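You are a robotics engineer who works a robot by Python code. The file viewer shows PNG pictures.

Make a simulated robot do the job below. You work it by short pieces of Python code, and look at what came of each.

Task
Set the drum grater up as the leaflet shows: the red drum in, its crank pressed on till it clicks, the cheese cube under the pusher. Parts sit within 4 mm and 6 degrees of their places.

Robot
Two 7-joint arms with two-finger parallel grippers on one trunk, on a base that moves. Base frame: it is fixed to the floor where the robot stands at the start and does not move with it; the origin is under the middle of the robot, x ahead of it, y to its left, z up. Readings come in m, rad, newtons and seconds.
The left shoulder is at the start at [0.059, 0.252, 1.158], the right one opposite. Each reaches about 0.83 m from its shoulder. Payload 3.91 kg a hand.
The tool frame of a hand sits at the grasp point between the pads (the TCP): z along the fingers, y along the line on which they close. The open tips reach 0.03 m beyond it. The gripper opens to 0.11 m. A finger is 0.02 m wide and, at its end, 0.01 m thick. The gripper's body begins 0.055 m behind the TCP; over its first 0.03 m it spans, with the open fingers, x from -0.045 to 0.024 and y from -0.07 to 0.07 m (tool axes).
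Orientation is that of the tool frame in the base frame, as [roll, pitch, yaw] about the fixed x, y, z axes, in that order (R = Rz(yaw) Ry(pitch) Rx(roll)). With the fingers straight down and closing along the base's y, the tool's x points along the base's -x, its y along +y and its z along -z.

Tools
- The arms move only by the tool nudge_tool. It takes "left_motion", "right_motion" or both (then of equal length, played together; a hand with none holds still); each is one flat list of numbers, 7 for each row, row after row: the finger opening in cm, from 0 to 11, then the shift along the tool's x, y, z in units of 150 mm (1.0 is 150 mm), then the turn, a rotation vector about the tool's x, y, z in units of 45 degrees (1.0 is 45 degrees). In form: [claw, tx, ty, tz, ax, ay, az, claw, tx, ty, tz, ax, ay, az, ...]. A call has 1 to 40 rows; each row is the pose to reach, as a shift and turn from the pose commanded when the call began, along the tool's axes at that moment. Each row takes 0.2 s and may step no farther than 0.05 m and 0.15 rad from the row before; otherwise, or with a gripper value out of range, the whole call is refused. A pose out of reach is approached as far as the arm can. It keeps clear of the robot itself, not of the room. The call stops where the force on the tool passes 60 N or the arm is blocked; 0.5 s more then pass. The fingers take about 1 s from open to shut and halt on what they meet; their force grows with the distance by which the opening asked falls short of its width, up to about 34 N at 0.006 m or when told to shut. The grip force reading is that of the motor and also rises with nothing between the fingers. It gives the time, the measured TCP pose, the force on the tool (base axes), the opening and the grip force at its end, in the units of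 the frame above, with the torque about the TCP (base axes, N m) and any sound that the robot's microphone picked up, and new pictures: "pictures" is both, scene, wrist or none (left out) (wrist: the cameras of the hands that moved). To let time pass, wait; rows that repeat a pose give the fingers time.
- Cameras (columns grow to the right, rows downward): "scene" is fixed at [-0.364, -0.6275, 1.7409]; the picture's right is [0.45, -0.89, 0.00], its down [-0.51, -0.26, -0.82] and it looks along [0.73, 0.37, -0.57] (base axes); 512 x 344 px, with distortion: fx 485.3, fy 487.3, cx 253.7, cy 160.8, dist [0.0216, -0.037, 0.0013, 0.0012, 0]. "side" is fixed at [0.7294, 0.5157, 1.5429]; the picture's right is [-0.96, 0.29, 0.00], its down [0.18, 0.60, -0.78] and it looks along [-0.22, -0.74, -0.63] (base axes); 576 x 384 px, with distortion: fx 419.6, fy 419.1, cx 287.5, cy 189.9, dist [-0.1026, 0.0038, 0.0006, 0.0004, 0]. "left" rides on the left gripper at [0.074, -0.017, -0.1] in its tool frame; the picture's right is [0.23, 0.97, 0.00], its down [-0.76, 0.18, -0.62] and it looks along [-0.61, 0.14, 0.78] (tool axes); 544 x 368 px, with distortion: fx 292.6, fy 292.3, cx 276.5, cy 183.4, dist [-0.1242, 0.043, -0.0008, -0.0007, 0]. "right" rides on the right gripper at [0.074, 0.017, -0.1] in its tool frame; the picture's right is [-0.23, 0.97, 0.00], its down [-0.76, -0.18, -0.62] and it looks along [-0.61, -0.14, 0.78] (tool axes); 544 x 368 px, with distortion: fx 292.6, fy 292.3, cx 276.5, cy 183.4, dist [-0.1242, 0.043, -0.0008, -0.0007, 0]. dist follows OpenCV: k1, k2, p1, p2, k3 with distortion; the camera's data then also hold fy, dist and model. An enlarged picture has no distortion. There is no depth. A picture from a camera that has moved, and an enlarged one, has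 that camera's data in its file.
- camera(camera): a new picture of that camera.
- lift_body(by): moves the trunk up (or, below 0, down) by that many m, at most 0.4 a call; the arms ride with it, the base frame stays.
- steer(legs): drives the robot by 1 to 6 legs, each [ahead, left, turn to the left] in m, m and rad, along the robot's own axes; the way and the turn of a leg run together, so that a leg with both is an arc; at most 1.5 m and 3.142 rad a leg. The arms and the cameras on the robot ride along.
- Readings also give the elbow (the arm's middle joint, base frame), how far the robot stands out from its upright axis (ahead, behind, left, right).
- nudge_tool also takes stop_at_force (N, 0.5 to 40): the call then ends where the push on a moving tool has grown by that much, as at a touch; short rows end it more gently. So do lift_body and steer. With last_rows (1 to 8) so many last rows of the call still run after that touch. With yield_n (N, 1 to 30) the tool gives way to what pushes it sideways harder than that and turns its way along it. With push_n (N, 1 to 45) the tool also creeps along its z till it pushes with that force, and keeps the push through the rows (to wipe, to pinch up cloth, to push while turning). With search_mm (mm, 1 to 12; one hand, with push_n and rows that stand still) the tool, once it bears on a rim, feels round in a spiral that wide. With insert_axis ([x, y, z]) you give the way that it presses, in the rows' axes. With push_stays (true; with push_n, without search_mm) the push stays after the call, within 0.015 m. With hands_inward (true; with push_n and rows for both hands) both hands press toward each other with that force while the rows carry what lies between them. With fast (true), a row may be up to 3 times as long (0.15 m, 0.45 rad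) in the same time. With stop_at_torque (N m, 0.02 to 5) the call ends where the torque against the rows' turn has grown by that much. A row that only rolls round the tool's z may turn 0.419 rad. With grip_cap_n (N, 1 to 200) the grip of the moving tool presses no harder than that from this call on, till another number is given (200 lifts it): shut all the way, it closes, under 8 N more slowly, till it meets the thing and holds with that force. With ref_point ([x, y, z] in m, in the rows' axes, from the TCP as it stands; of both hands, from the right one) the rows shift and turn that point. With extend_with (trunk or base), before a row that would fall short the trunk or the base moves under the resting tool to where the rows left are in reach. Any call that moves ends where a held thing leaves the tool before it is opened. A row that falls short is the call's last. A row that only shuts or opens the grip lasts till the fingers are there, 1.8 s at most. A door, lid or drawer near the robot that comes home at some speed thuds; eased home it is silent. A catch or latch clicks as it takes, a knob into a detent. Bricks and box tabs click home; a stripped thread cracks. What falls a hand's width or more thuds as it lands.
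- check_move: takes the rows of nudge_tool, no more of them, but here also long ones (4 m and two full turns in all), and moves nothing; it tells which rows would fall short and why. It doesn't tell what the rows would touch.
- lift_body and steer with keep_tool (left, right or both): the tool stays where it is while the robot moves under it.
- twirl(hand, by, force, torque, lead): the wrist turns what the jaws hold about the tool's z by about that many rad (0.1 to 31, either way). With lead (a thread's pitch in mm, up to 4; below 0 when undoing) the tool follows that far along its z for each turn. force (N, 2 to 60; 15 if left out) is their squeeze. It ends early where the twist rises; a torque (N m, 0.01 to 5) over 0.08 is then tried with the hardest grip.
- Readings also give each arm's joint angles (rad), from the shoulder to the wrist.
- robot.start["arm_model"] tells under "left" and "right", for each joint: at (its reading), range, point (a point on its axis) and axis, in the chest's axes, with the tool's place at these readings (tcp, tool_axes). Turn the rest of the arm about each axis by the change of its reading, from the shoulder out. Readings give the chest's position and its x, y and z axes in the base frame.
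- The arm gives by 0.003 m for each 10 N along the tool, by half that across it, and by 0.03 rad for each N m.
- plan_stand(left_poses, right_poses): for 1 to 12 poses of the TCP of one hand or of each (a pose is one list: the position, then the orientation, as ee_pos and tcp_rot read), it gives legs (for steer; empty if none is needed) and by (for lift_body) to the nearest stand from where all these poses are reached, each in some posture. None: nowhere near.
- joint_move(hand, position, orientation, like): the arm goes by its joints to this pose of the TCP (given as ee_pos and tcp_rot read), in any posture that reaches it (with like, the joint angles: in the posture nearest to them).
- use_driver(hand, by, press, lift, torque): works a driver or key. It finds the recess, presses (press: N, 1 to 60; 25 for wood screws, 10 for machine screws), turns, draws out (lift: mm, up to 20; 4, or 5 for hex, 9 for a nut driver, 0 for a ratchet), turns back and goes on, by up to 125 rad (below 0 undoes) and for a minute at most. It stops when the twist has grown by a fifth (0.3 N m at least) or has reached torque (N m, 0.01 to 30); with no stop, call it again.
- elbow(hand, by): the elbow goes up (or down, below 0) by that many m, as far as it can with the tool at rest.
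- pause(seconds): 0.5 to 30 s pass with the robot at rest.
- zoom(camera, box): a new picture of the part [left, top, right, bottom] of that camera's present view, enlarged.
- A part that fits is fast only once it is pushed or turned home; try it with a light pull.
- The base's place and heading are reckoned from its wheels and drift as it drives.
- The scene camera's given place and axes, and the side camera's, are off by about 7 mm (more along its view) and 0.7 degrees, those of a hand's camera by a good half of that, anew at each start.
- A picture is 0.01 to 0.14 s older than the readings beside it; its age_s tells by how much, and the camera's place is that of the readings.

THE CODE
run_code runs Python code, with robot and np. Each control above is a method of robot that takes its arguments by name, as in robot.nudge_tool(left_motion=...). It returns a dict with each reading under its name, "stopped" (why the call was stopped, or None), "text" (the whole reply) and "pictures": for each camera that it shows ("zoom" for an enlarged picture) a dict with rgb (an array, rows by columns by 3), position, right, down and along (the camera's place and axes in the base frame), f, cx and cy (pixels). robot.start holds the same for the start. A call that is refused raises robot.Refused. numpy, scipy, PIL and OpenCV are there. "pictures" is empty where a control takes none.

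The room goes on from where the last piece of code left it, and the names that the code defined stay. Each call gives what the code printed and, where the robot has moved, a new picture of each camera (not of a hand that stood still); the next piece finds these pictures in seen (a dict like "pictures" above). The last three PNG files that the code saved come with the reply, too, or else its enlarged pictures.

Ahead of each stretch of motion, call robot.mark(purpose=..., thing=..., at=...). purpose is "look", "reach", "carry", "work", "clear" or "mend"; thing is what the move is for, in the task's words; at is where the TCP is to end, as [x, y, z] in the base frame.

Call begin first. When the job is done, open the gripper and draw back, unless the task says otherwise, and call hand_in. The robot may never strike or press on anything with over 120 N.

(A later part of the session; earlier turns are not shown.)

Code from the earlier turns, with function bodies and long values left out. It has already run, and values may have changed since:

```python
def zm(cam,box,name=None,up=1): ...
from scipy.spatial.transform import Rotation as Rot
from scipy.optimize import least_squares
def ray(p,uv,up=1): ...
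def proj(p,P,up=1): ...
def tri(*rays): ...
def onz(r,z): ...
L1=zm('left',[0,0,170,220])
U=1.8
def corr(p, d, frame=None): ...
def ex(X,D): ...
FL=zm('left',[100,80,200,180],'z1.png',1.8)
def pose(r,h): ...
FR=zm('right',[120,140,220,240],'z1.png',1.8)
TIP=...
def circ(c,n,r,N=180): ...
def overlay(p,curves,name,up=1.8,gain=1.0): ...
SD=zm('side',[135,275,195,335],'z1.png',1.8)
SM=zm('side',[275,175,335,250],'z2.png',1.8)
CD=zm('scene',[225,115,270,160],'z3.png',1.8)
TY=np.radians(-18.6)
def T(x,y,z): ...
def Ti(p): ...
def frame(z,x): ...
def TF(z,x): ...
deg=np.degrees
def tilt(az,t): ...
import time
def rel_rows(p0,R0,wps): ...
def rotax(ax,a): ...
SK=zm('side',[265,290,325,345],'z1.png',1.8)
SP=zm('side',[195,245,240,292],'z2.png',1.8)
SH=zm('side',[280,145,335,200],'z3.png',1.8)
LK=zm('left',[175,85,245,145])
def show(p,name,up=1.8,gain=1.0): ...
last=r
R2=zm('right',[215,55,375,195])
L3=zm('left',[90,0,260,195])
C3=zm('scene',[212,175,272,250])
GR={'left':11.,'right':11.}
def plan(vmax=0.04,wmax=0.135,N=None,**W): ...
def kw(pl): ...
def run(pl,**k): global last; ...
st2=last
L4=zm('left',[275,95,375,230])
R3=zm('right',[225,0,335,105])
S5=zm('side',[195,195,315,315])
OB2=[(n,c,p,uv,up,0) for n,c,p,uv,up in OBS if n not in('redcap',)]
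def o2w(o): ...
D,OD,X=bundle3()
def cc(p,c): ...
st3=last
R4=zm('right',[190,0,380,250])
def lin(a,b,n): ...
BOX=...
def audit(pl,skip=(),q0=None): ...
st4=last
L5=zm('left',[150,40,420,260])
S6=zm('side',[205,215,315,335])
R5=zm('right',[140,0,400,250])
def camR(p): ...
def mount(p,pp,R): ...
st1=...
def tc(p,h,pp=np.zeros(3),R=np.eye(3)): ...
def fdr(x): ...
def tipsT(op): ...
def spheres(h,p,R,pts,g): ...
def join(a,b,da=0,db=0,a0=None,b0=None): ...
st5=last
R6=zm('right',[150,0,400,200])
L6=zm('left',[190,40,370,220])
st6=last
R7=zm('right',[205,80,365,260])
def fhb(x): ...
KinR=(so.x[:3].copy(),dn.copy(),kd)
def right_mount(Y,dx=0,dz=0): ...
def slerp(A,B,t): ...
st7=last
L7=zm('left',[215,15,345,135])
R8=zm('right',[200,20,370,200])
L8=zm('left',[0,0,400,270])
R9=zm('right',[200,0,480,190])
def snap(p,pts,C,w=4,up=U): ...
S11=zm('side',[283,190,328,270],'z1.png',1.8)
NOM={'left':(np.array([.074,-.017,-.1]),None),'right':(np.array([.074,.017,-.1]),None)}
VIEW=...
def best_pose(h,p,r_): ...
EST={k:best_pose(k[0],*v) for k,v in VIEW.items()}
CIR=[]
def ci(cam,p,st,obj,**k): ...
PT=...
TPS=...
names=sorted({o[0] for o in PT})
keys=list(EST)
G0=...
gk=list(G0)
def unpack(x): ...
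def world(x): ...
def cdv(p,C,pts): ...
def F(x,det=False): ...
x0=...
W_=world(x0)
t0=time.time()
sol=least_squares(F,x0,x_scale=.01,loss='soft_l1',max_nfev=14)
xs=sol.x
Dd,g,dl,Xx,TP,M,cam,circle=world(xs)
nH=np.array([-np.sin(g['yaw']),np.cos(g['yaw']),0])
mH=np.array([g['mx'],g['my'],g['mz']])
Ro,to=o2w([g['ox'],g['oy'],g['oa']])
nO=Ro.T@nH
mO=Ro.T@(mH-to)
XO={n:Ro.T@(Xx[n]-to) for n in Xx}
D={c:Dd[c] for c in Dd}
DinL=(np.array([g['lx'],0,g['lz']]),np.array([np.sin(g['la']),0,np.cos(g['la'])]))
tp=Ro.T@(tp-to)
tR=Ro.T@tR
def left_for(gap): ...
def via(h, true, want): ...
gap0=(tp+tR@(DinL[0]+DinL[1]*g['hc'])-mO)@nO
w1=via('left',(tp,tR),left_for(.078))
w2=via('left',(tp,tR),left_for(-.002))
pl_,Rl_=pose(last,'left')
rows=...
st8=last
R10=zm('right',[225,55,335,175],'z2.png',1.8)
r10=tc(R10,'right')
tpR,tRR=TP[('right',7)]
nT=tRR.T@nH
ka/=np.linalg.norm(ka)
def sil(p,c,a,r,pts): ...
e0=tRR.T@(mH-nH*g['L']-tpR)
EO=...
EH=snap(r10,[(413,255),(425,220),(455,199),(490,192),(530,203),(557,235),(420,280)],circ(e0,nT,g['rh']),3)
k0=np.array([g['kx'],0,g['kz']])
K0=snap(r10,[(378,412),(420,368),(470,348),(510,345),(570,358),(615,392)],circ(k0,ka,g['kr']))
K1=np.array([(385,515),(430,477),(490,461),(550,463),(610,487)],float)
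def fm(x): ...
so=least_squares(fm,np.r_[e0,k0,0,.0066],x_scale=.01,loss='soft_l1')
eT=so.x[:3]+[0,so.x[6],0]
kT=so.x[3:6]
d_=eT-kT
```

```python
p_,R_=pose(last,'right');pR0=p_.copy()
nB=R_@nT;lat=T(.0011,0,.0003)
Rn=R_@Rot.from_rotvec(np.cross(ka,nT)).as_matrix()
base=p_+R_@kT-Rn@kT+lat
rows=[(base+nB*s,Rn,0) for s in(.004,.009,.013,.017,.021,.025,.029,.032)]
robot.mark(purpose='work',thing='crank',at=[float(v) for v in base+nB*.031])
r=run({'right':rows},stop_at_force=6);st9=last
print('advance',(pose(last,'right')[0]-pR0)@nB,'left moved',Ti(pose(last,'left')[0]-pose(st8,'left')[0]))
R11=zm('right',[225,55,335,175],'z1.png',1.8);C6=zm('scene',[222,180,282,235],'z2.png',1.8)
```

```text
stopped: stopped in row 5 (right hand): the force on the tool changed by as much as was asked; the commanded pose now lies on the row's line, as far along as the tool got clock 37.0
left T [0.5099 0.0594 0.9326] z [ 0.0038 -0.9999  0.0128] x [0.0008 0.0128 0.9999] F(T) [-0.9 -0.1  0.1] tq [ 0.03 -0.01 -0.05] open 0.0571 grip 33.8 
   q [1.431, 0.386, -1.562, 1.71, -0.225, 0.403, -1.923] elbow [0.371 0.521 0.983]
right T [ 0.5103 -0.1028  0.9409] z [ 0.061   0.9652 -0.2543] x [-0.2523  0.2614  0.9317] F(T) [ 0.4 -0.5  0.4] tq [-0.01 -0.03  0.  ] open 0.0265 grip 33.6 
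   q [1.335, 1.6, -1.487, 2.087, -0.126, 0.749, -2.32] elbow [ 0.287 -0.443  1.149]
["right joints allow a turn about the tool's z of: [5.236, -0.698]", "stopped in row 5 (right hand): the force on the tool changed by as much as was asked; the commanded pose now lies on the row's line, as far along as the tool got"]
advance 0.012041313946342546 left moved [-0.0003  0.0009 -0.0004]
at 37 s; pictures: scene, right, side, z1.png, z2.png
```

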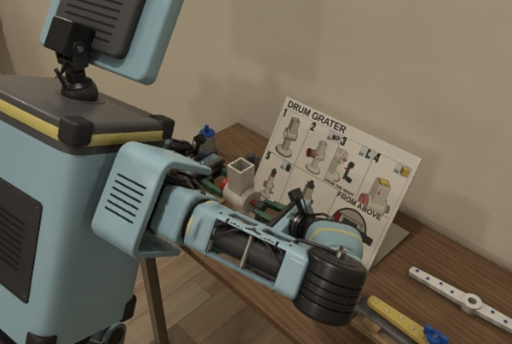

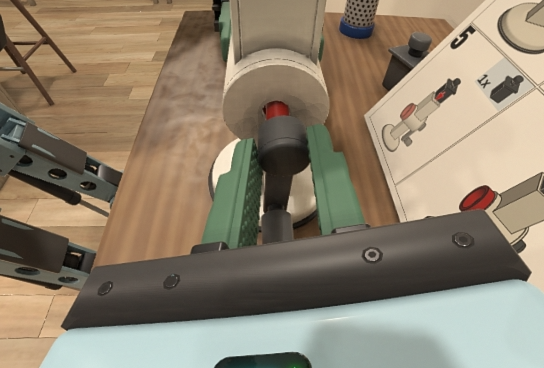

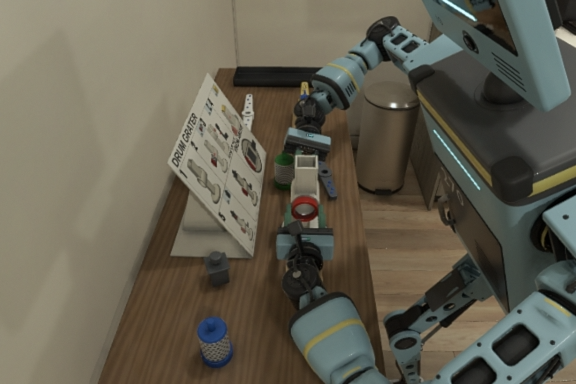

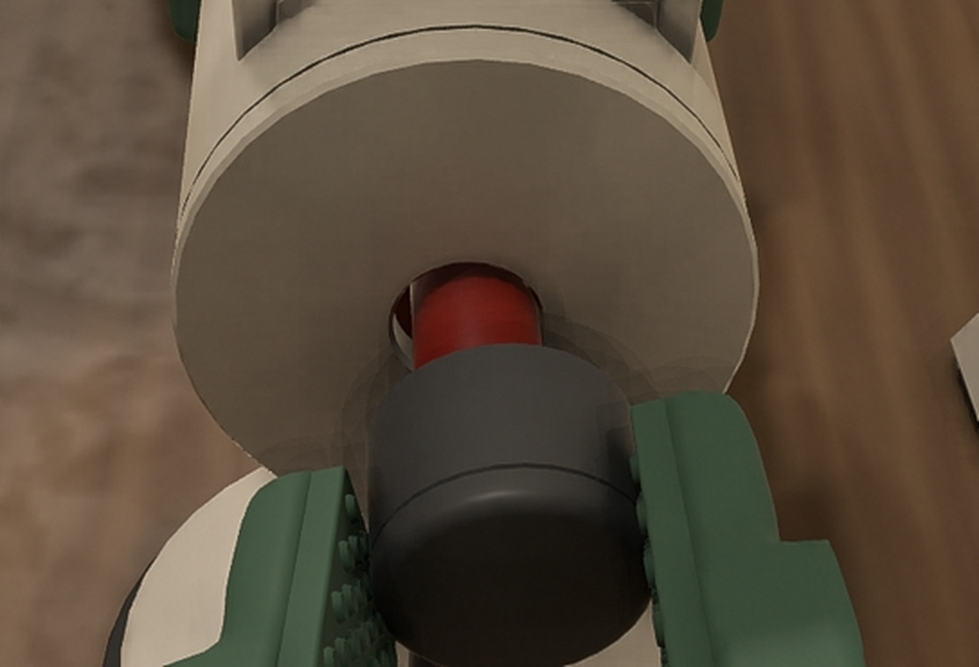

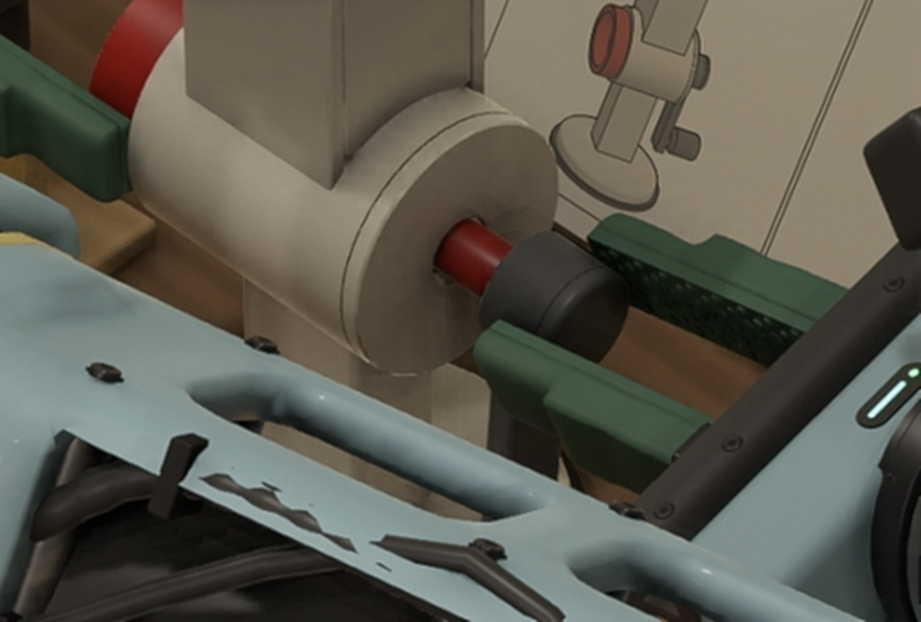

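```python
r11=tc(R11,'right');e0=so.x[:3]-nT*.013
EO=np.array([(172,300),(185,365),(230,437),(265,468),(725,392),(750,335),(758,270),(740,195),(690,133),(620,88),(540,64),(480,60),(400,70),(320,103),(250,155),(195,225)],float)
EH=np.array([(389,325),(400,294),(430,270),(470,262),(510,271),(535,295),(398,355)],float)
K0=np.array([(378,412),(420,368),(470,347),(510,344),(570,357),(615,392)],float);K1=np.array([(385,519),(430,481),(490,465),(550,467),(610,491)],float)
def fm(x):
    e=x[:3];k=x[3:6];sx=x[6];r=[]
    r+=list(cdv(r11,circ(e,nT,g['ro']),EO))+list(cdv(r11,circ(e,nT,g['rh']),EH))
    r+=list(cdv(r11,circ(k,ka,g['kr']),K0))+list(cdv(r11,circ(k-ka*g['kh'],ka,g['kr']),K1))
    r+=sil(r11,e+[0,sx,0]-nT*.008,nT,x[7],[(411,295),(413,330),(415,360),(539,312),(542,340)])
    return r+list((k-k0)/[.0005,.0005,.0005])+list((e-e0)/.003)
s2_=least_squares(fm,np.r_[e0,k0,0,.0066],x_scale=.01,loss='soft_l1');print(s2_.x,np.round(s2_.fun,1))
eT2=s2_.x[:3]+[0,s2_.x[6],0];kT2=s2_.x[3:6];d_=eT2-kT2;print('along',d_@nT,'lateral',Ti(tRR@(d_-nT*(d_@nT))))
c6=cc(C6,'scene');eO=mO-nO*g['L'];ex_=np.cross(nO,[0,0,1.])
C7=zm('scene',[245,195,270,218]);c7=cc(C7,'scene')
overlay(c7,[circ(eO,nO,g['rh']),circ(eO-nO*.017,nO,g['kr']),circ(eO-nO*(.017+g['kh']),nO,g['kr']),circ(eO,nO,.0068),circ(eO,nO,g['ro'])],'z1.png',gain=1.6)
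show(c7,'z2.png',gain=1.6)
```

```text
[ 0.0087 -0.0023  0.0585  0.0033 -0.0001  0.0395  0.0009  0.007 ] [-3.3 -1.   0.1  0.4  0.3  0.5 -1.  -4.1 -2.1 -0.9  0.1  1.6  3.1  7.3  8.8  3.5 -2.1 -2.4 -2.4 -1.4 -1.   1.3 -1.4  0.5 -0.9 -2.6 -1.8 -1.1 -0.1  0.6 -0.2
  2.3  3.8  4.3  0.6  0.1 -0.6  0.1 -0.1  0.4 -0.2 -1.2  0.2 -0.9  0.4]
along 0.019715723282448853 lateral [-0.0013 -0.     -0.0001]
at 37 s; pictures: z1.png, z2.png
```

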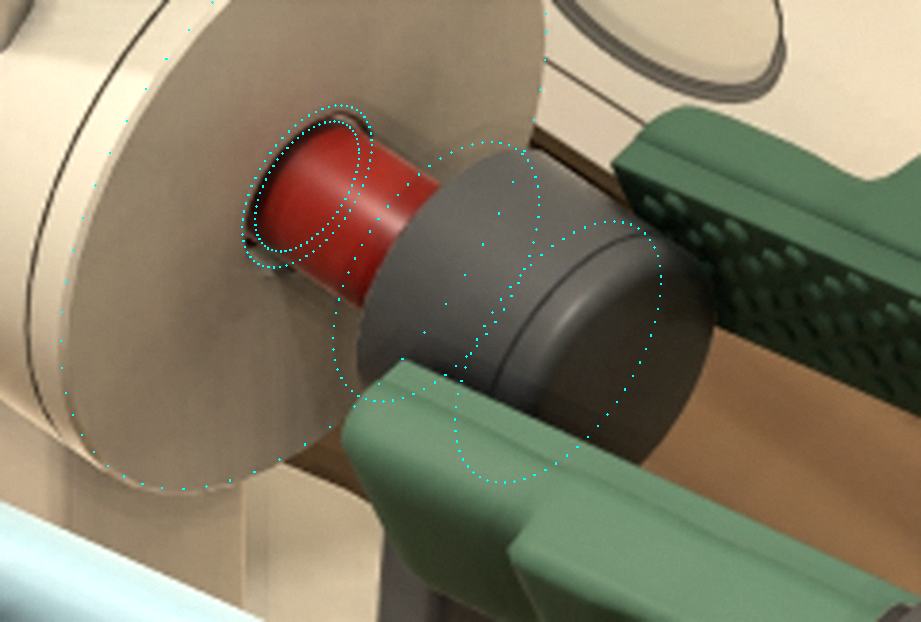

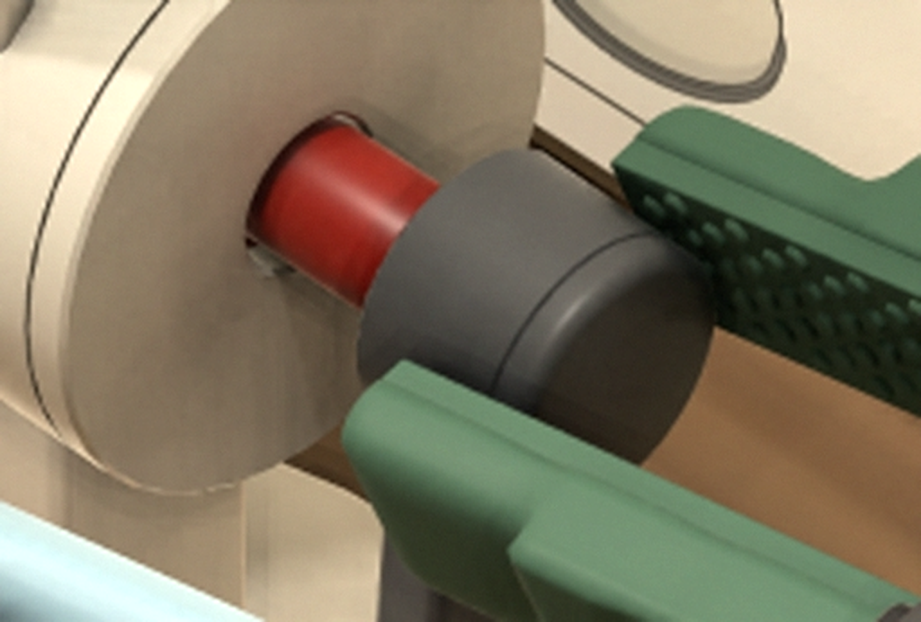

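```python
p_,R_=pose(last,'right');pR1=p_.copy();nB=R_@nT
lat=T(-.0013,0,-.0002)
rows=[(p_+lat+nB*s,R_,0) for s in(0,.002,.005,.008,.011,.014,.017,.020)]
robot.mark(purpose='work',thing='crank',at=[float(v) for v in p_+lat+nB*.0195])
r=run({'right':rows},stop_at_force=6);st10=last
print('advance',(pose(last,'right')[0]-pR1)@nB,Ti(pose(last,'right')[0]-pR1),'left moved',Ti(pose(last,'left')[0]-pose(st8,'left')[0]))
R12=zm('right',[225,55,335,175],'z1.png',1.8);C8=zm('scene',[245,195,270,218]);show(C8,'z2.png',gain=1.6)
```

```text
stopped: stopped in row 8 (right hand): the force on the tool changed by as much as was asked; the commanded pose now lies on the row's line, as far along as the tool got clock 39.3
left T [0.5096 0.0592 0.9324] z [ 0.0048 -1.      0.0078] x [0.0005 0.0078 1.    ] F(T) [-1.1 -0.8  0. ] tq [ 0.05 -0.03  0.02] open 0.0571 grip 34.2 
   q [1.435, 0.384, -1.566, 1.71, -0.225, 0.401, -1.922] elbow [0.373 0.523 0.984]
right T [ 0.5092 -0.0867  0.9424] z [ 0.0631  0.9654 -0.2531] x [-0.2543  0.2608  0.9313] F(T) [-0.8  1.   0.5] tq [ 0.01  0.01 -0.08] open 0.0265 grip 34.3 
   q [1.33, 1.58, -1.477, 2.124, -0.134, 0.695, -2.306] elbow [ 0.29  -0.44   1.142]
["right joints allow a turn about the tool's z of: [5.236, -0.698]", 'heard: snap', "stopped in row 8 (right hand): the force on the tool changed by as much as was asked; the commanded pose now lies on the row's line, as far along as the tool got"]
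advance 0.01607056042113934 [-0.0012  0.0161  0.0015] left moved [-0.0005  0.0007 -0.0006]
at 39 s; pictures: scene, right, side, z1.png, z2.png
```

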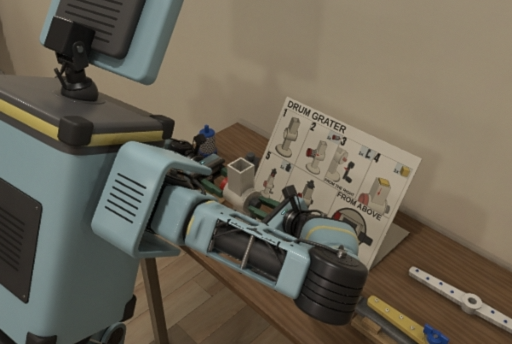

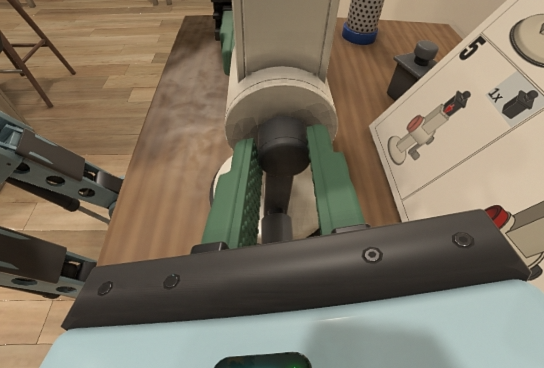

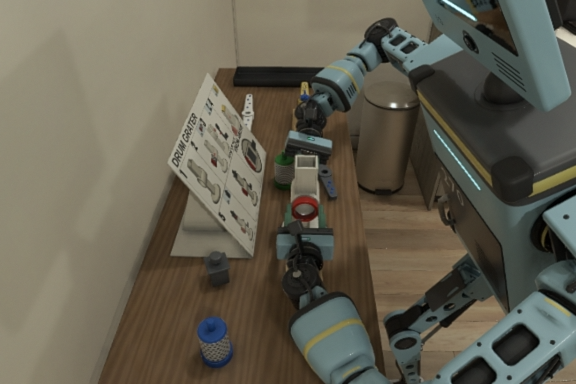

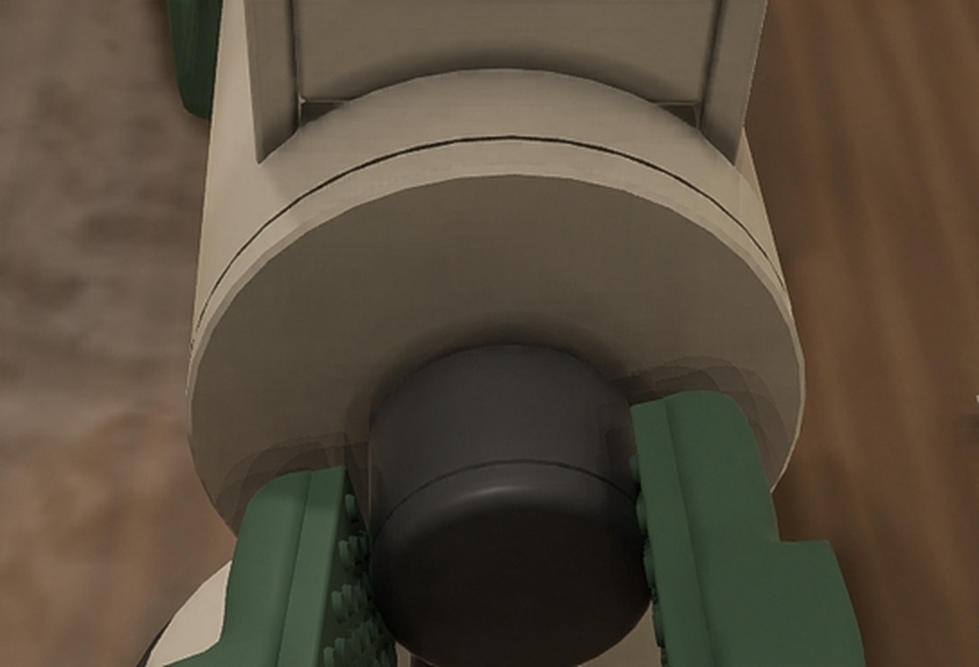

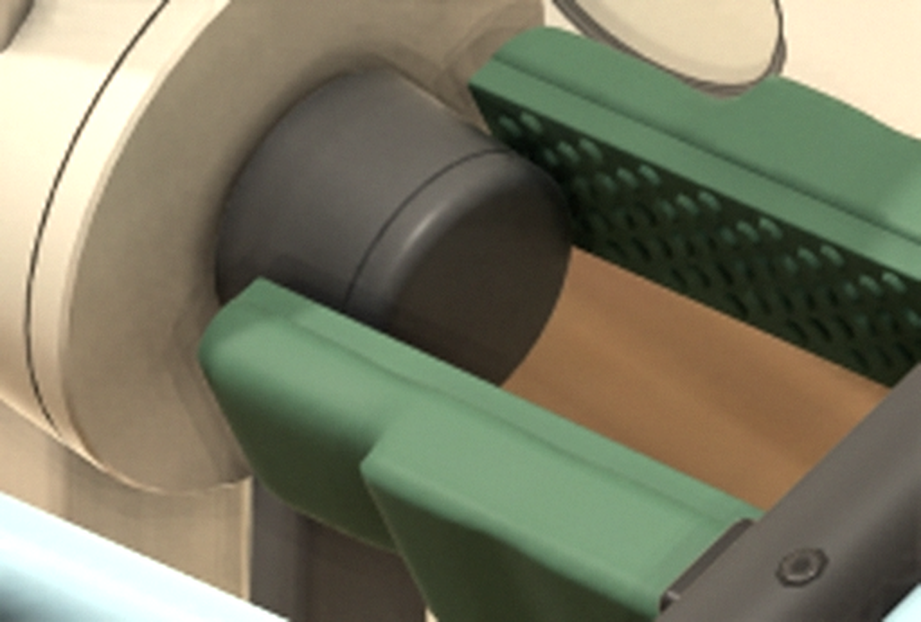

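```python
p_,R_=pose(last,'right');pR2=p_.copy();nB=R_@nT
rows=[(p_-nB*s,R_,0) for s in(.001,.002,.003,.004,.005,.006)]
robot.mark(purpose='work',thing='crank',at=[float(v) for v in p_-nB*.002])
r=run({'right':rows},stop_at_force=4);st11=last
print('moved',Ti(pose(last,'right')[0]-pR2),'left moved',Ti(pose(last,'left')[0]-pose(st10,'left')[0]))
C9=zm('scene',[245,195,270,218]);show(C9,'z1.png',gain=1.6)
```

```text
stopped: stopped in row 4 (right hand): the force on the tool changed by as much as was asked; the commanded pose now lies on the row's line, as far along as the tool got clock 40.6
left T [0.5101 0.059  0.9322] z [ 0.0058 -0.9999  0.0117] x [0.001  0.0118 0.9999] F(T) [-1.5 -0.4 -0.6] tq [-0.03 -0.02  0.02] open 0.0571 grip 33.6 
   q [1.433, 0.384, -1.564, 1.709, -0.225, 0.403, -1.922] elbow [0.375 0.521 0.984]
right T [ 0.5089 -0.0872  0.9424] z [ 0.0627  0.966  -0.251 ] x [-0.2538  0.2587  0.932 ] F(T) [ 0.6  1.4 -0.2] tq [ 0.06 -0.02 -0.06] open 0.0265 grip 33.8 
   q [1.328, 1.581, -1.477, 2.124, -0.131, 0.696, -2.307] elbow [ 0.29  -0.44   1.142]
["right joints allow a turn about the tool's z of: [5.236, -0.698]", "stopped in row 4 (right hand): the force on the tool changed by as much as was asked; the commanded pose now lies on the row's line, as far along as the tool got"]
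moved [-0.0003 -0.0005  0.    ] left moved [ 0.0005 -0.0003 -0.0002]
at 41 s; pictures: scene, side, z1.png
```

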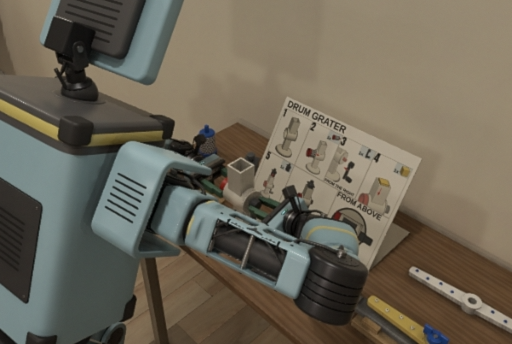

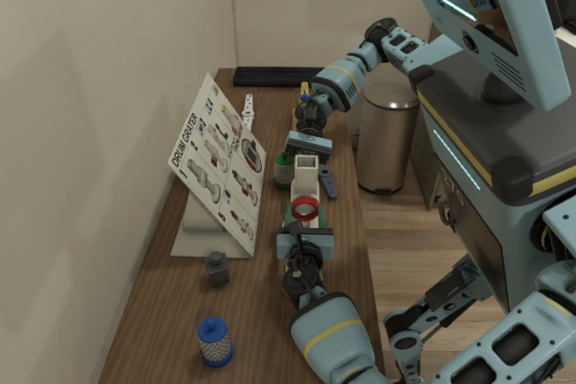

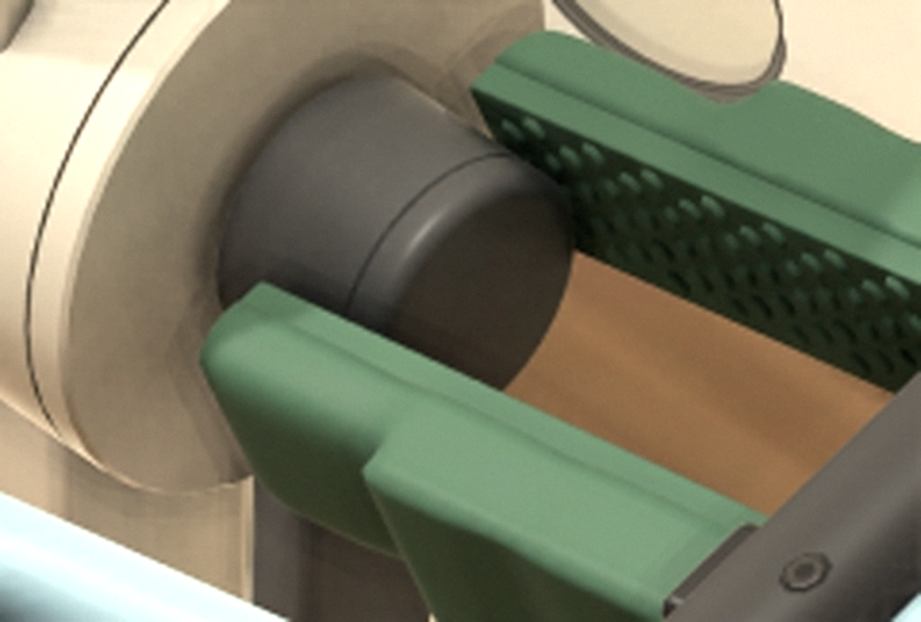

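```python
HELD={'left':[],'right':[]}
ch_=np.array([Ti(XO[n]) for n in('c1','c2','c3','c4')]);CC=ch_.mean(0);v=ch_[1]-ch_[0]+ch_[2]-ch_[3];w=ch_[3]-ch_[0]+ch_[2]-ch_[1]
cy=(deg(np.arctan2(v[1],v[0]))+deg(np.arctan2(w[1],w[0]))-90)/2;print('cheese',CC,cy)
sh=cc(SH,'side');zH=1.029
q=np.array([Ti(onz(ray(sh,uv,U),zH)) for uv in[(391,141),(615,147),(618,283),(387,277)]]);print('inner',q)
q=np.array([Ti(onz(ray(sh,uv,U),zH)) for uv in[(363,128),(641,133),(648,298),(359,292)]]);print('outer',q,q.mean(0))
CHT=np.array([Ti(XO[n]) for n in('h1','h2','h3','h4')]).mean(0);hy_=deg(g['yaw']-g['oa']-TY);print('chute',CHT,hy_)
sp=cc(SP,'side')
for z in(.874,.875,.876):
    q=np.array([Ti(onz(ray(sp,uv,U),z)) for uv in[(312,187),(627,101),(706,329),(383,421)]]);print(z,q.mean(0),deg(np.arctan2(*(q[0]-q[1]+q[3]-q[2])[[1,0]])),deg(np.arctan2(*(q[3]-q[0]+q[2]-q[1])[[1,0]]))-90)
print('pusher foot',[Ti(onz(ray(sp,uv,U),.8204)) for uv in[(449,613),(694,543)]],Ti(XO['pknob']))
BOX.update({'collar':((.48,.028,.905),(.54,.047,.965)),'crank':((.496,-.09,.855),(.524,-.046,.95)),'cheese':((.488,.119,.82),(.532,.164,.862)),'chute':((.487,-.031,.82),(.534,.017,1.029)),'table':((.369,-1,.78),(.87,.4,.8204))})
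TL=20
def leftR(yaw,t=TL): return TF(tilt(yaw-90,t),tilt(yaw-90,90))
Rch=leftR(cy);zch=Ti(Rch[:,2]);Gch=CC+[0,0,-.0045]-zch*.0235
print('lowest corner below cheese top',CC[2]-(Gch+zch*.03-Ti(Rch[:,0])*.0095)[2])
pl_,Rl_=pose(last,'left');p_,R_=pose(last,'right')
GR['left']=7.0;GR['right']=4.5
ll=plan(left=[(pl_+nO*.04,Rl_,7.0),(T(*(Gch-zch*.075)),Rch,5.6)])['left'];pr=plan(vmax=.025,right=[(p_-R_[:,2]*.04,R_,4.5),(T(.50,-.165,1.01),R_,4.5)])['right']
GR['left']=0;GR['right']=0
a_,b_=join(ll,pr);pl={'left':a_,'right':b_};print(len(ll),len(pr))
audit(pl);e=audit({k:v[2:] for k,v in pl.items()})
Rin=leftR(hy_);Rpu=leftR(22.5)
later=[(T(*Gch),Rch,0),(T(*Gch)+[0,0,.1],Rch,0),(T(.51,.08,1.09),Rin,0),(T(CHT[0],CHT[1]+.008,1.095),Rin,0),(T(CHT[0],CHT[1]+.008,1.06),Rin,0),(T(.56,.06,1.09),Rin,0),(T(.68,.17,.98),Rpu,0),(T(.69,.152,.91),Rpu,0),(T(.68,.15,1.05),Rpu,0),(T(.51,0,1.14),Rin,0),(T(.51,0,1.08),Rin,0)]
path=[];prev=ll[-1][:2]
for w_ in later: path+=[(p,R,4) for p,R in lin(prev,w_[:2],5)];prev=w_[:2]
audit({'left':path},q0=e)
print(robot.check_move(left_motion=rel_rows(pl_,Rl_,ll+later),right_motion=rel_rows(p_,R_,pr+[pr[-1]]*(len(ll)+len(later)-len(pr))))['text'])
```

```text
cheese [0.5097 0.1416 0.8621] 22.989007325267863
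inner [[ 0.5296 -0.0271  1.029 ]
 [ 0.4912 -0.0266  1.029 ]
 [ 0.4914  0.0129  1.029 ]
 [ 0.5297  0.0126  1.029 ]]
outer [[ 0.5345 -0.0309  1.029 ]
 [ 0.4867 -0.031   1.029 ]
 [ 0.4865  0.017   1.029 ]
 [ 0.5342  0.0169  1.029 ]] [ 0.5105 -0.007   1.029 ]
chute [ 0.5105 -0.0068  1.029 ] 0.28440782942595383
0.874 [0.6935 0.1444 0.874 ] 22.842818837102396 22.787408705603
0.875 [0.6932 0.1452 0.875 ] 22.842818837102378 22.78740870560324
0.876 [0.693  0.1461 0.876 ] 22.842818837102342 22.7874087056031
pusher foot [array([0.7042, 0.1667, 0.8204]), array([0.6699, 0.1527, 0.8204])] [0.693  0.1446 0.897 ]
lowest corner below cheese top 0.013857193396702217
21 6
left {'chute': (0.02, 'finger', 0), 'housing': (0.004, 'finger', 0), 'cheese': (0.017, 'prot', 0), 'table': (0.054, 'fore', 0), 'collar': (-0.0, 'finger', 0)} margin 0.00 j3 end elbow [0.36  0.348 1.393] [ 2.88 -0.17 -2.56  2.08  0.06  0.15 -0.87]
right {'chute': (0.035, 'finger', 0), 'housing': (0.021, 'finger', 0), 'green': (0.016, 'prot', 0), 'gshaft': (0.018, 'body', 0), 'crank': (0.002, 'finger', 0)} margin 0.40 j4 end elbow [ 0.229 -0.449  1.192] [ 1.38  1.82 -1.39  2.09 -0.1   0.98 -2.21]
between arms (0.099, 'finger', 'finger', 0)
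left {'chute': (0.043, 'finger', 0), 'housing': (0.027, 'finger', 0), 'cheese': (0.017, 'prot', 0), 'table': (0.054, 'fore', 0), 'collar': (0.013, 'finger', 0)} margin 0.00 j3 end elbow [0.36  0.348 1.393] [ 2.88 -0.17 -2.56  2.08  0.06  0.15 -0.87]
right {'housing': (0.06, 'finger', 0), 'green': (0.03, 'prot', 0), 'gshaft': (0.032, 'body', 0), 'crank': (0.02, 'finger', 0)} margin 0.43 j4 end elbow [ 0.229 -0.449  1.192] [ 1.38  1.82 -1.39  2.09 -0.1   0.98 -2.21]
between arms (0.163, 'finger', 'finger', 0)
left {'chute': (0.001, 'finger', 24), 'housing': (0.059, 'finger', 24), 'pusher': (-0.012, 'finger', 39), 'cheese': (-0.01, 'finger', 4), 'table': (0.028, 'finger', 4), 'collar': (0.061, 'finger', 11), 'leaf': (0.029, 'cam', 39)} margin 0.00 j3 end elbow [0.426 0.359 1.3  ] [ 2.47 -0.13 -1.74  1.51 -1.01  1.05 -0.21]
every row is in reach
at 41 s; pictures: scene, side
```

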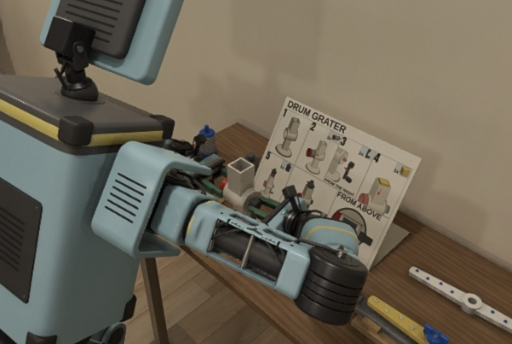

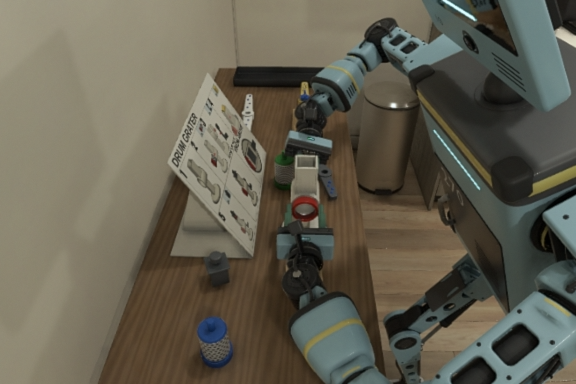

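```python
robot.mark(purpose='clear',thing='crank and red drum',at=[float(v) for v in T(.50,-.165,1.01)])
r=robot.nudge_tool(left_motion=[7.0,0,0,0,0,0,0],right_motion=[4.5,0,0,0,0,0,0]);last=r;GR.update(left=7.0,right=4.5)
print(r['left_opening'],r['right_opening'],r['stopped'],[l for l in r['text'].split('\n') if 'heard' in l])
assert r['left_opening']>.065 and r['right_opening']>.04
pl_,Rl_=pose(last,'left');p_,R_=pose(last,'right')
ll=plan(left=[(pl_+nO*.04,Rl_,7.0),(T(*(Gch-zch*.075)),Rch,5.6)])['left'];pr=plan(vmax=.02,right=[(p_-R_[:,2]*.04,R_,4.5),(T(.50,-.165,1.01),R_,4.5)])['right']
a_,b_=join(ll,pr);pl={'left':a_,'right':b_}
robot.mark(purpose='reach',thing='cheese cube',at=[float(v) for v in T(*Gch)])
r=run(pl);st12=last
L10=zm('left',[170,0,390,190]);C10=zm('scene',[215,150,285,245],'z2.png',1.8)
overlay(tc(L10,'left',*best_pose('left',L10,last)),[XO[n][None] for n in XO],'z1.png',gain=1.2)
```

```text
0.0699 0.0455 None []
stopped: None clock 45.9
left T [0.4982 0.1725 0.9508] z [ 0.1341 -0.3136 -0.9401] x [ 0.3656 -0.8661  0.341 ] F(T) [0.6 0.1 0.5] tq [-0.02  0.02  0.03] open 0.056 grip 0.0 
   q [2.883, -0.159, -2.557, 2.072, -0.017, 0.157, -0.805] elbow [0.359 0.352 1.391]
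right T [ 0.5006 -0.1644  1.0094] z [ 0.0631  0.9656 -0.2523] x [-0.2551  0.26    0.9313] F(T) [0.1 0.8 0. ] tq [-0.02 -0.02  0.03] open 0.0455 grip 0.0 
   q [1.354, 1.813, -1.365, 2.087, -0.098, 0.974, -2.215] elbow [ 0.231 -0.45   1.189]
["left joints allow a turn about the tool's z of: [3.316, -3.84]", "right joints allow a turn about the tool's z of: [6.283, -0.873]"]
at 46 s; pictures: scene, right, left, side, z2.png, z1.png
```

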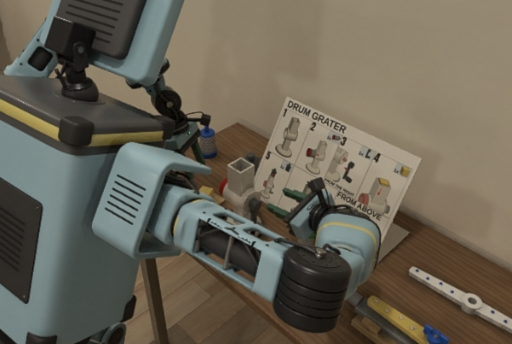

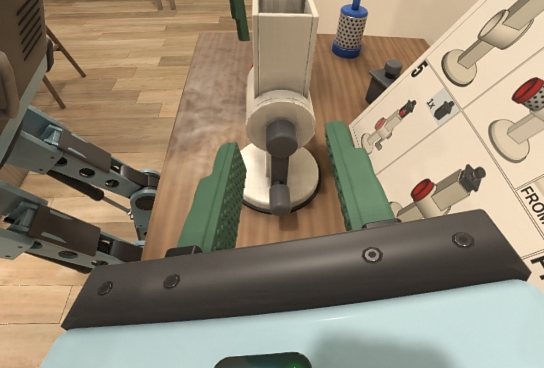

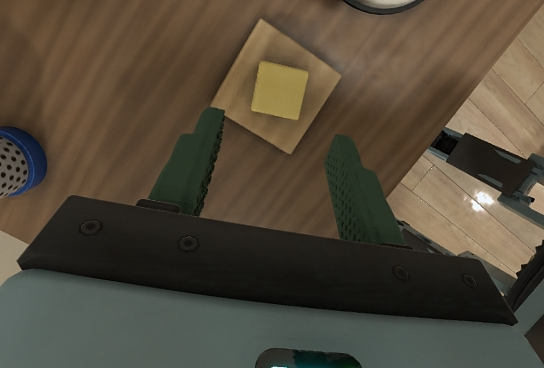

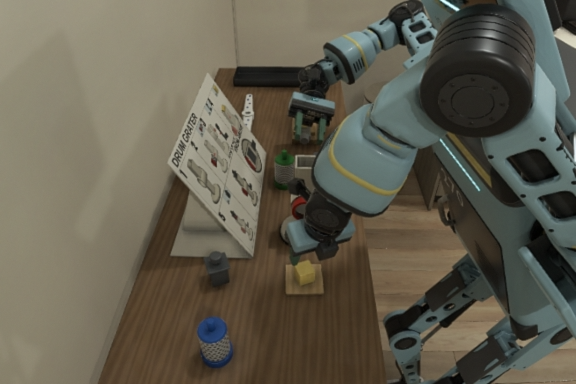

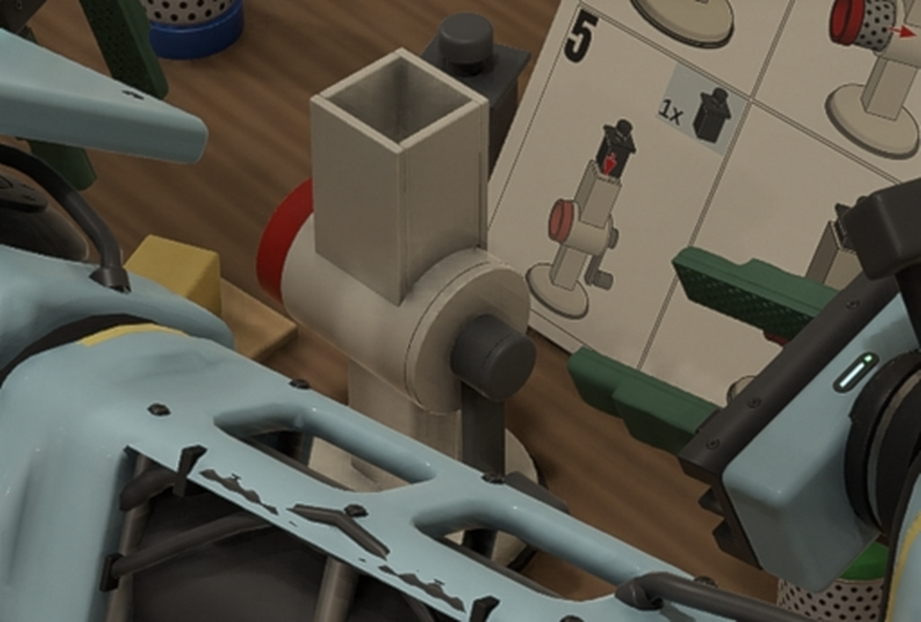

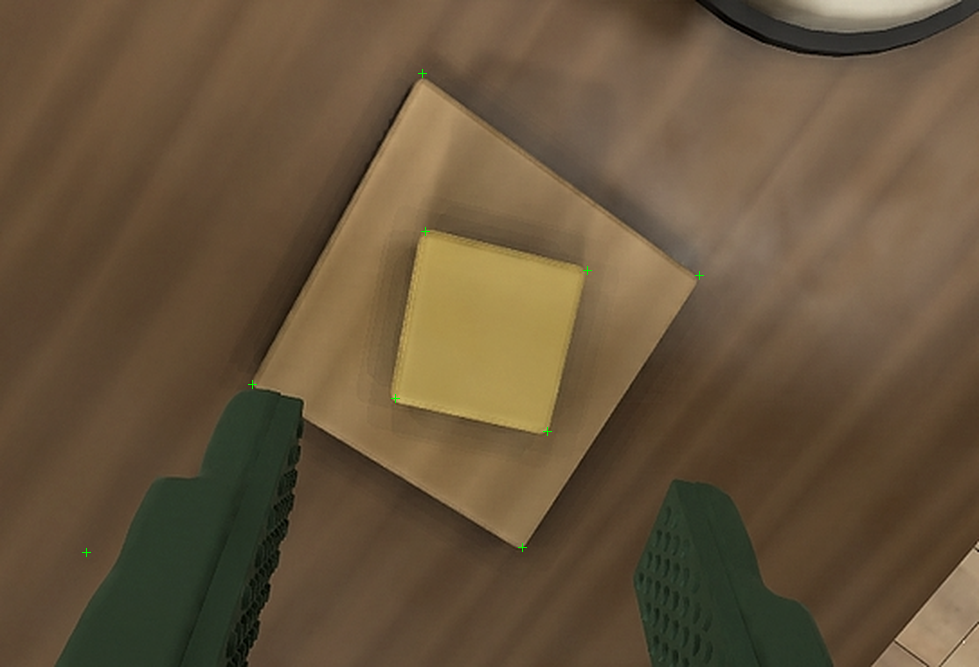

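```python
robot.mark(purpose='reach',thing='cheese cube',at=[float(v) for v in T(*Gch)])
pl=plan(vmax=0.02,left=[(T(*Gch),Rch,4.8)]);pl['left']+=[(T(*Gch),Rch,0)]
c_txt=robot.check_move(**kw(pl))['text'];print(c_txt);assert 'every row' in c_txt
r=run(pl,grip_cap_n=15);st13=last
L11=zm('left',[205,60,365,220],'z1.png',1.8)
print('leaflet corner',Ti(tri(ray(cc(robot.start['pictures']['side'],'side'),(168,161)),ray(cc(robot.start['pictures']['scene'],'scene'),(288,97)))[0]))
```

```text
every row is in reach
stopped: None clock 50.5
left T [0.5046 0.149  0.8786] z [ 0.1338 -0.3157 -0.9394] x [ 0.3679 -0.8643  0.3429] F(T) [ 0.4 -0.1 -0.1] tq [-0.01  0.04  0.02] open 0.0341 grip 11.9 
   q [2.147, 0.225, -2.04, 1.96, -1.77, 0.792, 0.466] elbow [0.44  0.48  1.194]
right T [ 0.5006 -0.1644  1.0092] z [ 0.0627  0.966  -0.251 ] x [-0.2538  0.2587  0.932 ] F(T) [ 0.4 -1.5  0.4] tq [-0.    0.03  0.03] open 0.0455 grip 0.1 
   q [1.351, 1.806, -1.374, 2.082, -0.099, 0.972, -2.22] elbow [ 0.232 -0.45   1.191]
["left joints allow a turn about the tool's z of: [3.491, -2.618]"]
leaflet corner [0.7747 0.0785 1.0849]
at 50 s; pictures: scene, left, side, z1.png
```

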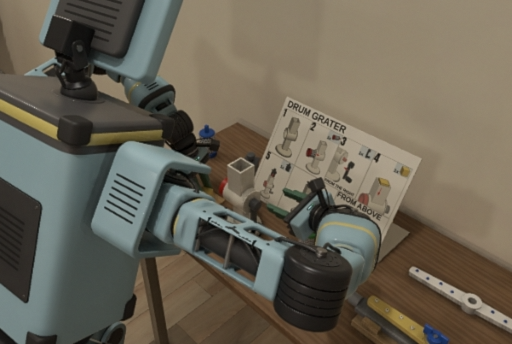

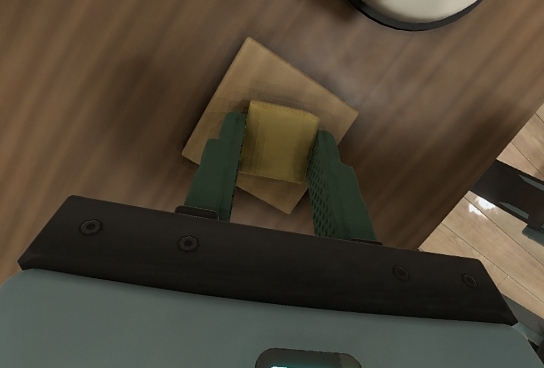

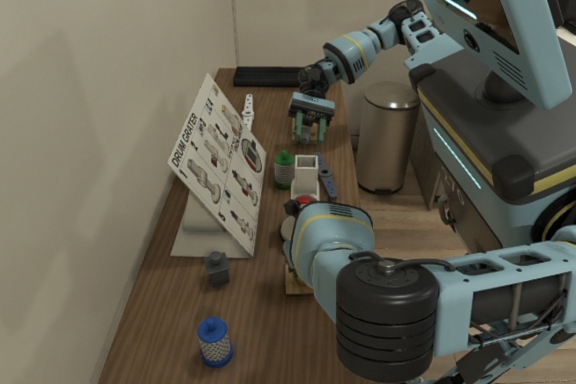

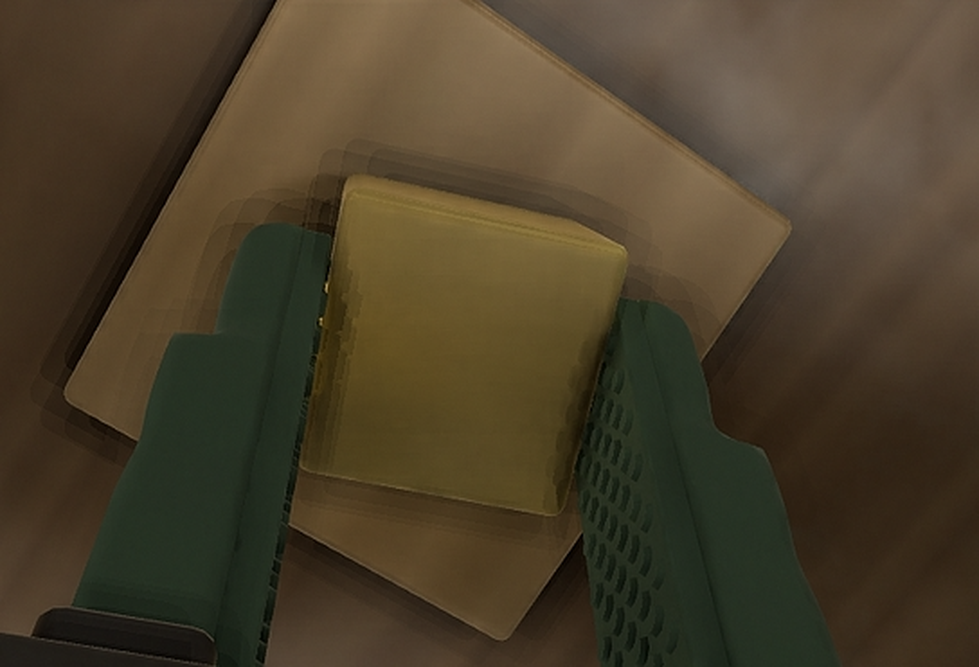

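```python
pl_,Rl_=best_pose('left',L11,last);l11=tc(L11,'left',pl_,Rl_)
q=np.array([onz(ray(l11,uv,U),CC[2]-.0005) for uv in[(341,190),(629,252),(563,518),(298,467)]])
print(Ti(q.mean(0)),np.linalg.norm(q-np.roll(q,1,0),axis=1))
CinL=Rl_.T@(np.r_[q.mean(0)[:2],CC[2]]-pl_);print(CinL);CinL[1]=0
upL=Rl_.T@np.array([0,0,1.])
HELD['left']=[(CinL-upL*.017,.026,'cheese')]
def left_over(z,off,up):
    R=TF([0,0,1],tilt(hy_+180,90))@frame(up,[0,1,0]).T
    return T(CHT[0],CHT[1],z)-R@off,R
ph,Rh=left_over(1.029+.035+.010,CinL,upL);print(Ti(ph),Ti(Rh[:,2]))
p0,R0=pose(last,'left')
pl=plan(left=[(p0+[0,0,.05],R0,0),(T(.508,.105,1.075),slerp(R0,Rh,.7),0),(ph+T(0,.03,.016),Rh,0),(ph,Rh,0)],vmax=.035)
audit(pl,skip=('cheese','table'));c_txt=robot.check_move(**kw(pl))['text'];print(len(pl['left']),c_txt);assert 'every row' in c_txt
print(np.array([Ti(p+R@(CinL-upL*.035)) for p,R,_ in pl['left']]))
```

```text
[0.5083 0.1409 0.8616] [0.0333 0.0343 0.0337 0.0338]
[ 0.0023 -0.0002  0.0193]
[0.5105 0.002  1.0913] [ 0.0009 -0.343  -0.9393]
left {'chute': (0.002, 'cheese', 12), 'housing': (0.061, 'cheese', 12), 'collar': (0.054, 'cheese', 5)} margin 0.29 j2 end elbow [0.435 0.367 1.278] [ 2.38 -0.11 -1.62  1.5  -1.13  1.16 -0.16]
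13 every row is in reach
[[ 0.5081  0.1409  0.8336]
 [ 0.5081  0.1409  0.8505]
 [ 0.5081  0.1409  0.8766]
 [ 0.5081  0.1385  0.9087]
 [ 0.5082  0.1317  0.9424]
 [ 0.5084  0.1217  0.9748]
 [ 0.5087  0.1093  1.0028]
 [ 0.5091  0.0953  1.0237]
 [ 0.5097  0.0712  1.0408]
 [ 0.5103  0.039   1.053 ]
 [ 0.5106  0.0142  1.0531]
 [ 0.5106 -0.0005  1.0441]
 [ 0.5105 -0.0068  1.039 ]]
at 50 s; pictures: scene, side
```

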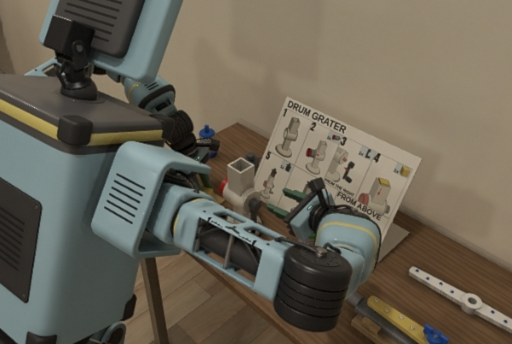

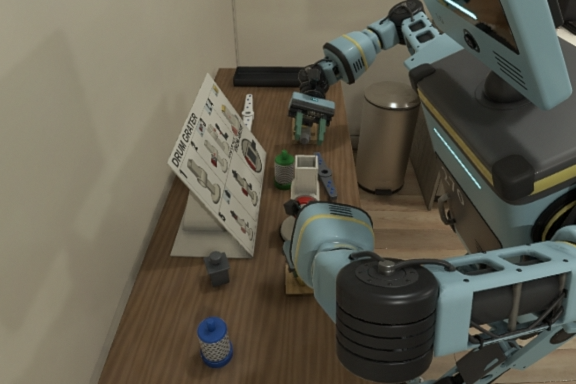

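```python
robot.mark(purpose='carry',thing='cheese cube',at=[float(v) for v in ph])
r=run(pl);st14=last
L12=zm('left',[205,45,365,215]);C11=zm('scene',[218,135,268,180]);S13=zm('side',[280,130,335,185])
def sq(c,half,yaw):
    return np.array([c+T(*(rotax([0,0,1],yaw)@[sx*half,sy*half,0])) for sx,sy in((1,1),(1,-1),(-1,-1),(-1,1),(1,1))])
pl_,Rl_=best_pose('left',L12,last);ct=pl_+Rl_@CinL
rim=[sq(T(*CHT),.0238,hy_),sq(T(*CHT),.0195,hy_)];cb=[sq(ct,.017,hy_),sq(ct-[0,0,.035],.017,hy_)]
print(Ti(ct))
overlay(tc(L12,'left',pl_,Rl_),rim+cb,'z1.png',gain=1.3);overlay(cc(C11,'scene'),rim+cb,'z2.png',gain=1.3);overlay(cc(S13,'side'),rim+cb,'z3.png',gain=1.3)
```

```text
stopped: None clock 53.5
left T [0.5111 0.0031 1.0891] z [ 0.0038 -0.3419 -0.9397] x [ 0.0089 -0.9397  0.342 ] F(T) [ 0.8 -0.1 -0.3] tq [0.   0.02 0.03] open 0.0341 grip 13.3 
   q [2.356, -0.103, -1.611, 1.51, -1.161, 1.173, -0.148] elbow [0.437 0.368 1.273]
right T [ 0.5006 -0.1644  1.0092] z [ 0.0627  0.966  -0.251 ] x [-0.2538  0.2587  0.932 ] F(T) [-0.6  0.3 -0.4] tq [ 0.02 -0.03  0.05] open 0.0455 grip 0.0 
   q [1.349, 1.805, -1.375, 2.079, -0.099, 0.972, -2.222] elbow [ 0.23  -0.449  1.194]
["left joints allow a turn about the tool's z of: [2.793, -2.793]"]
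[ 0.512  -0.0054  1.0725]
at 53 s; pictures: scene, left, side, z1.png, z2.png, z3.png
```

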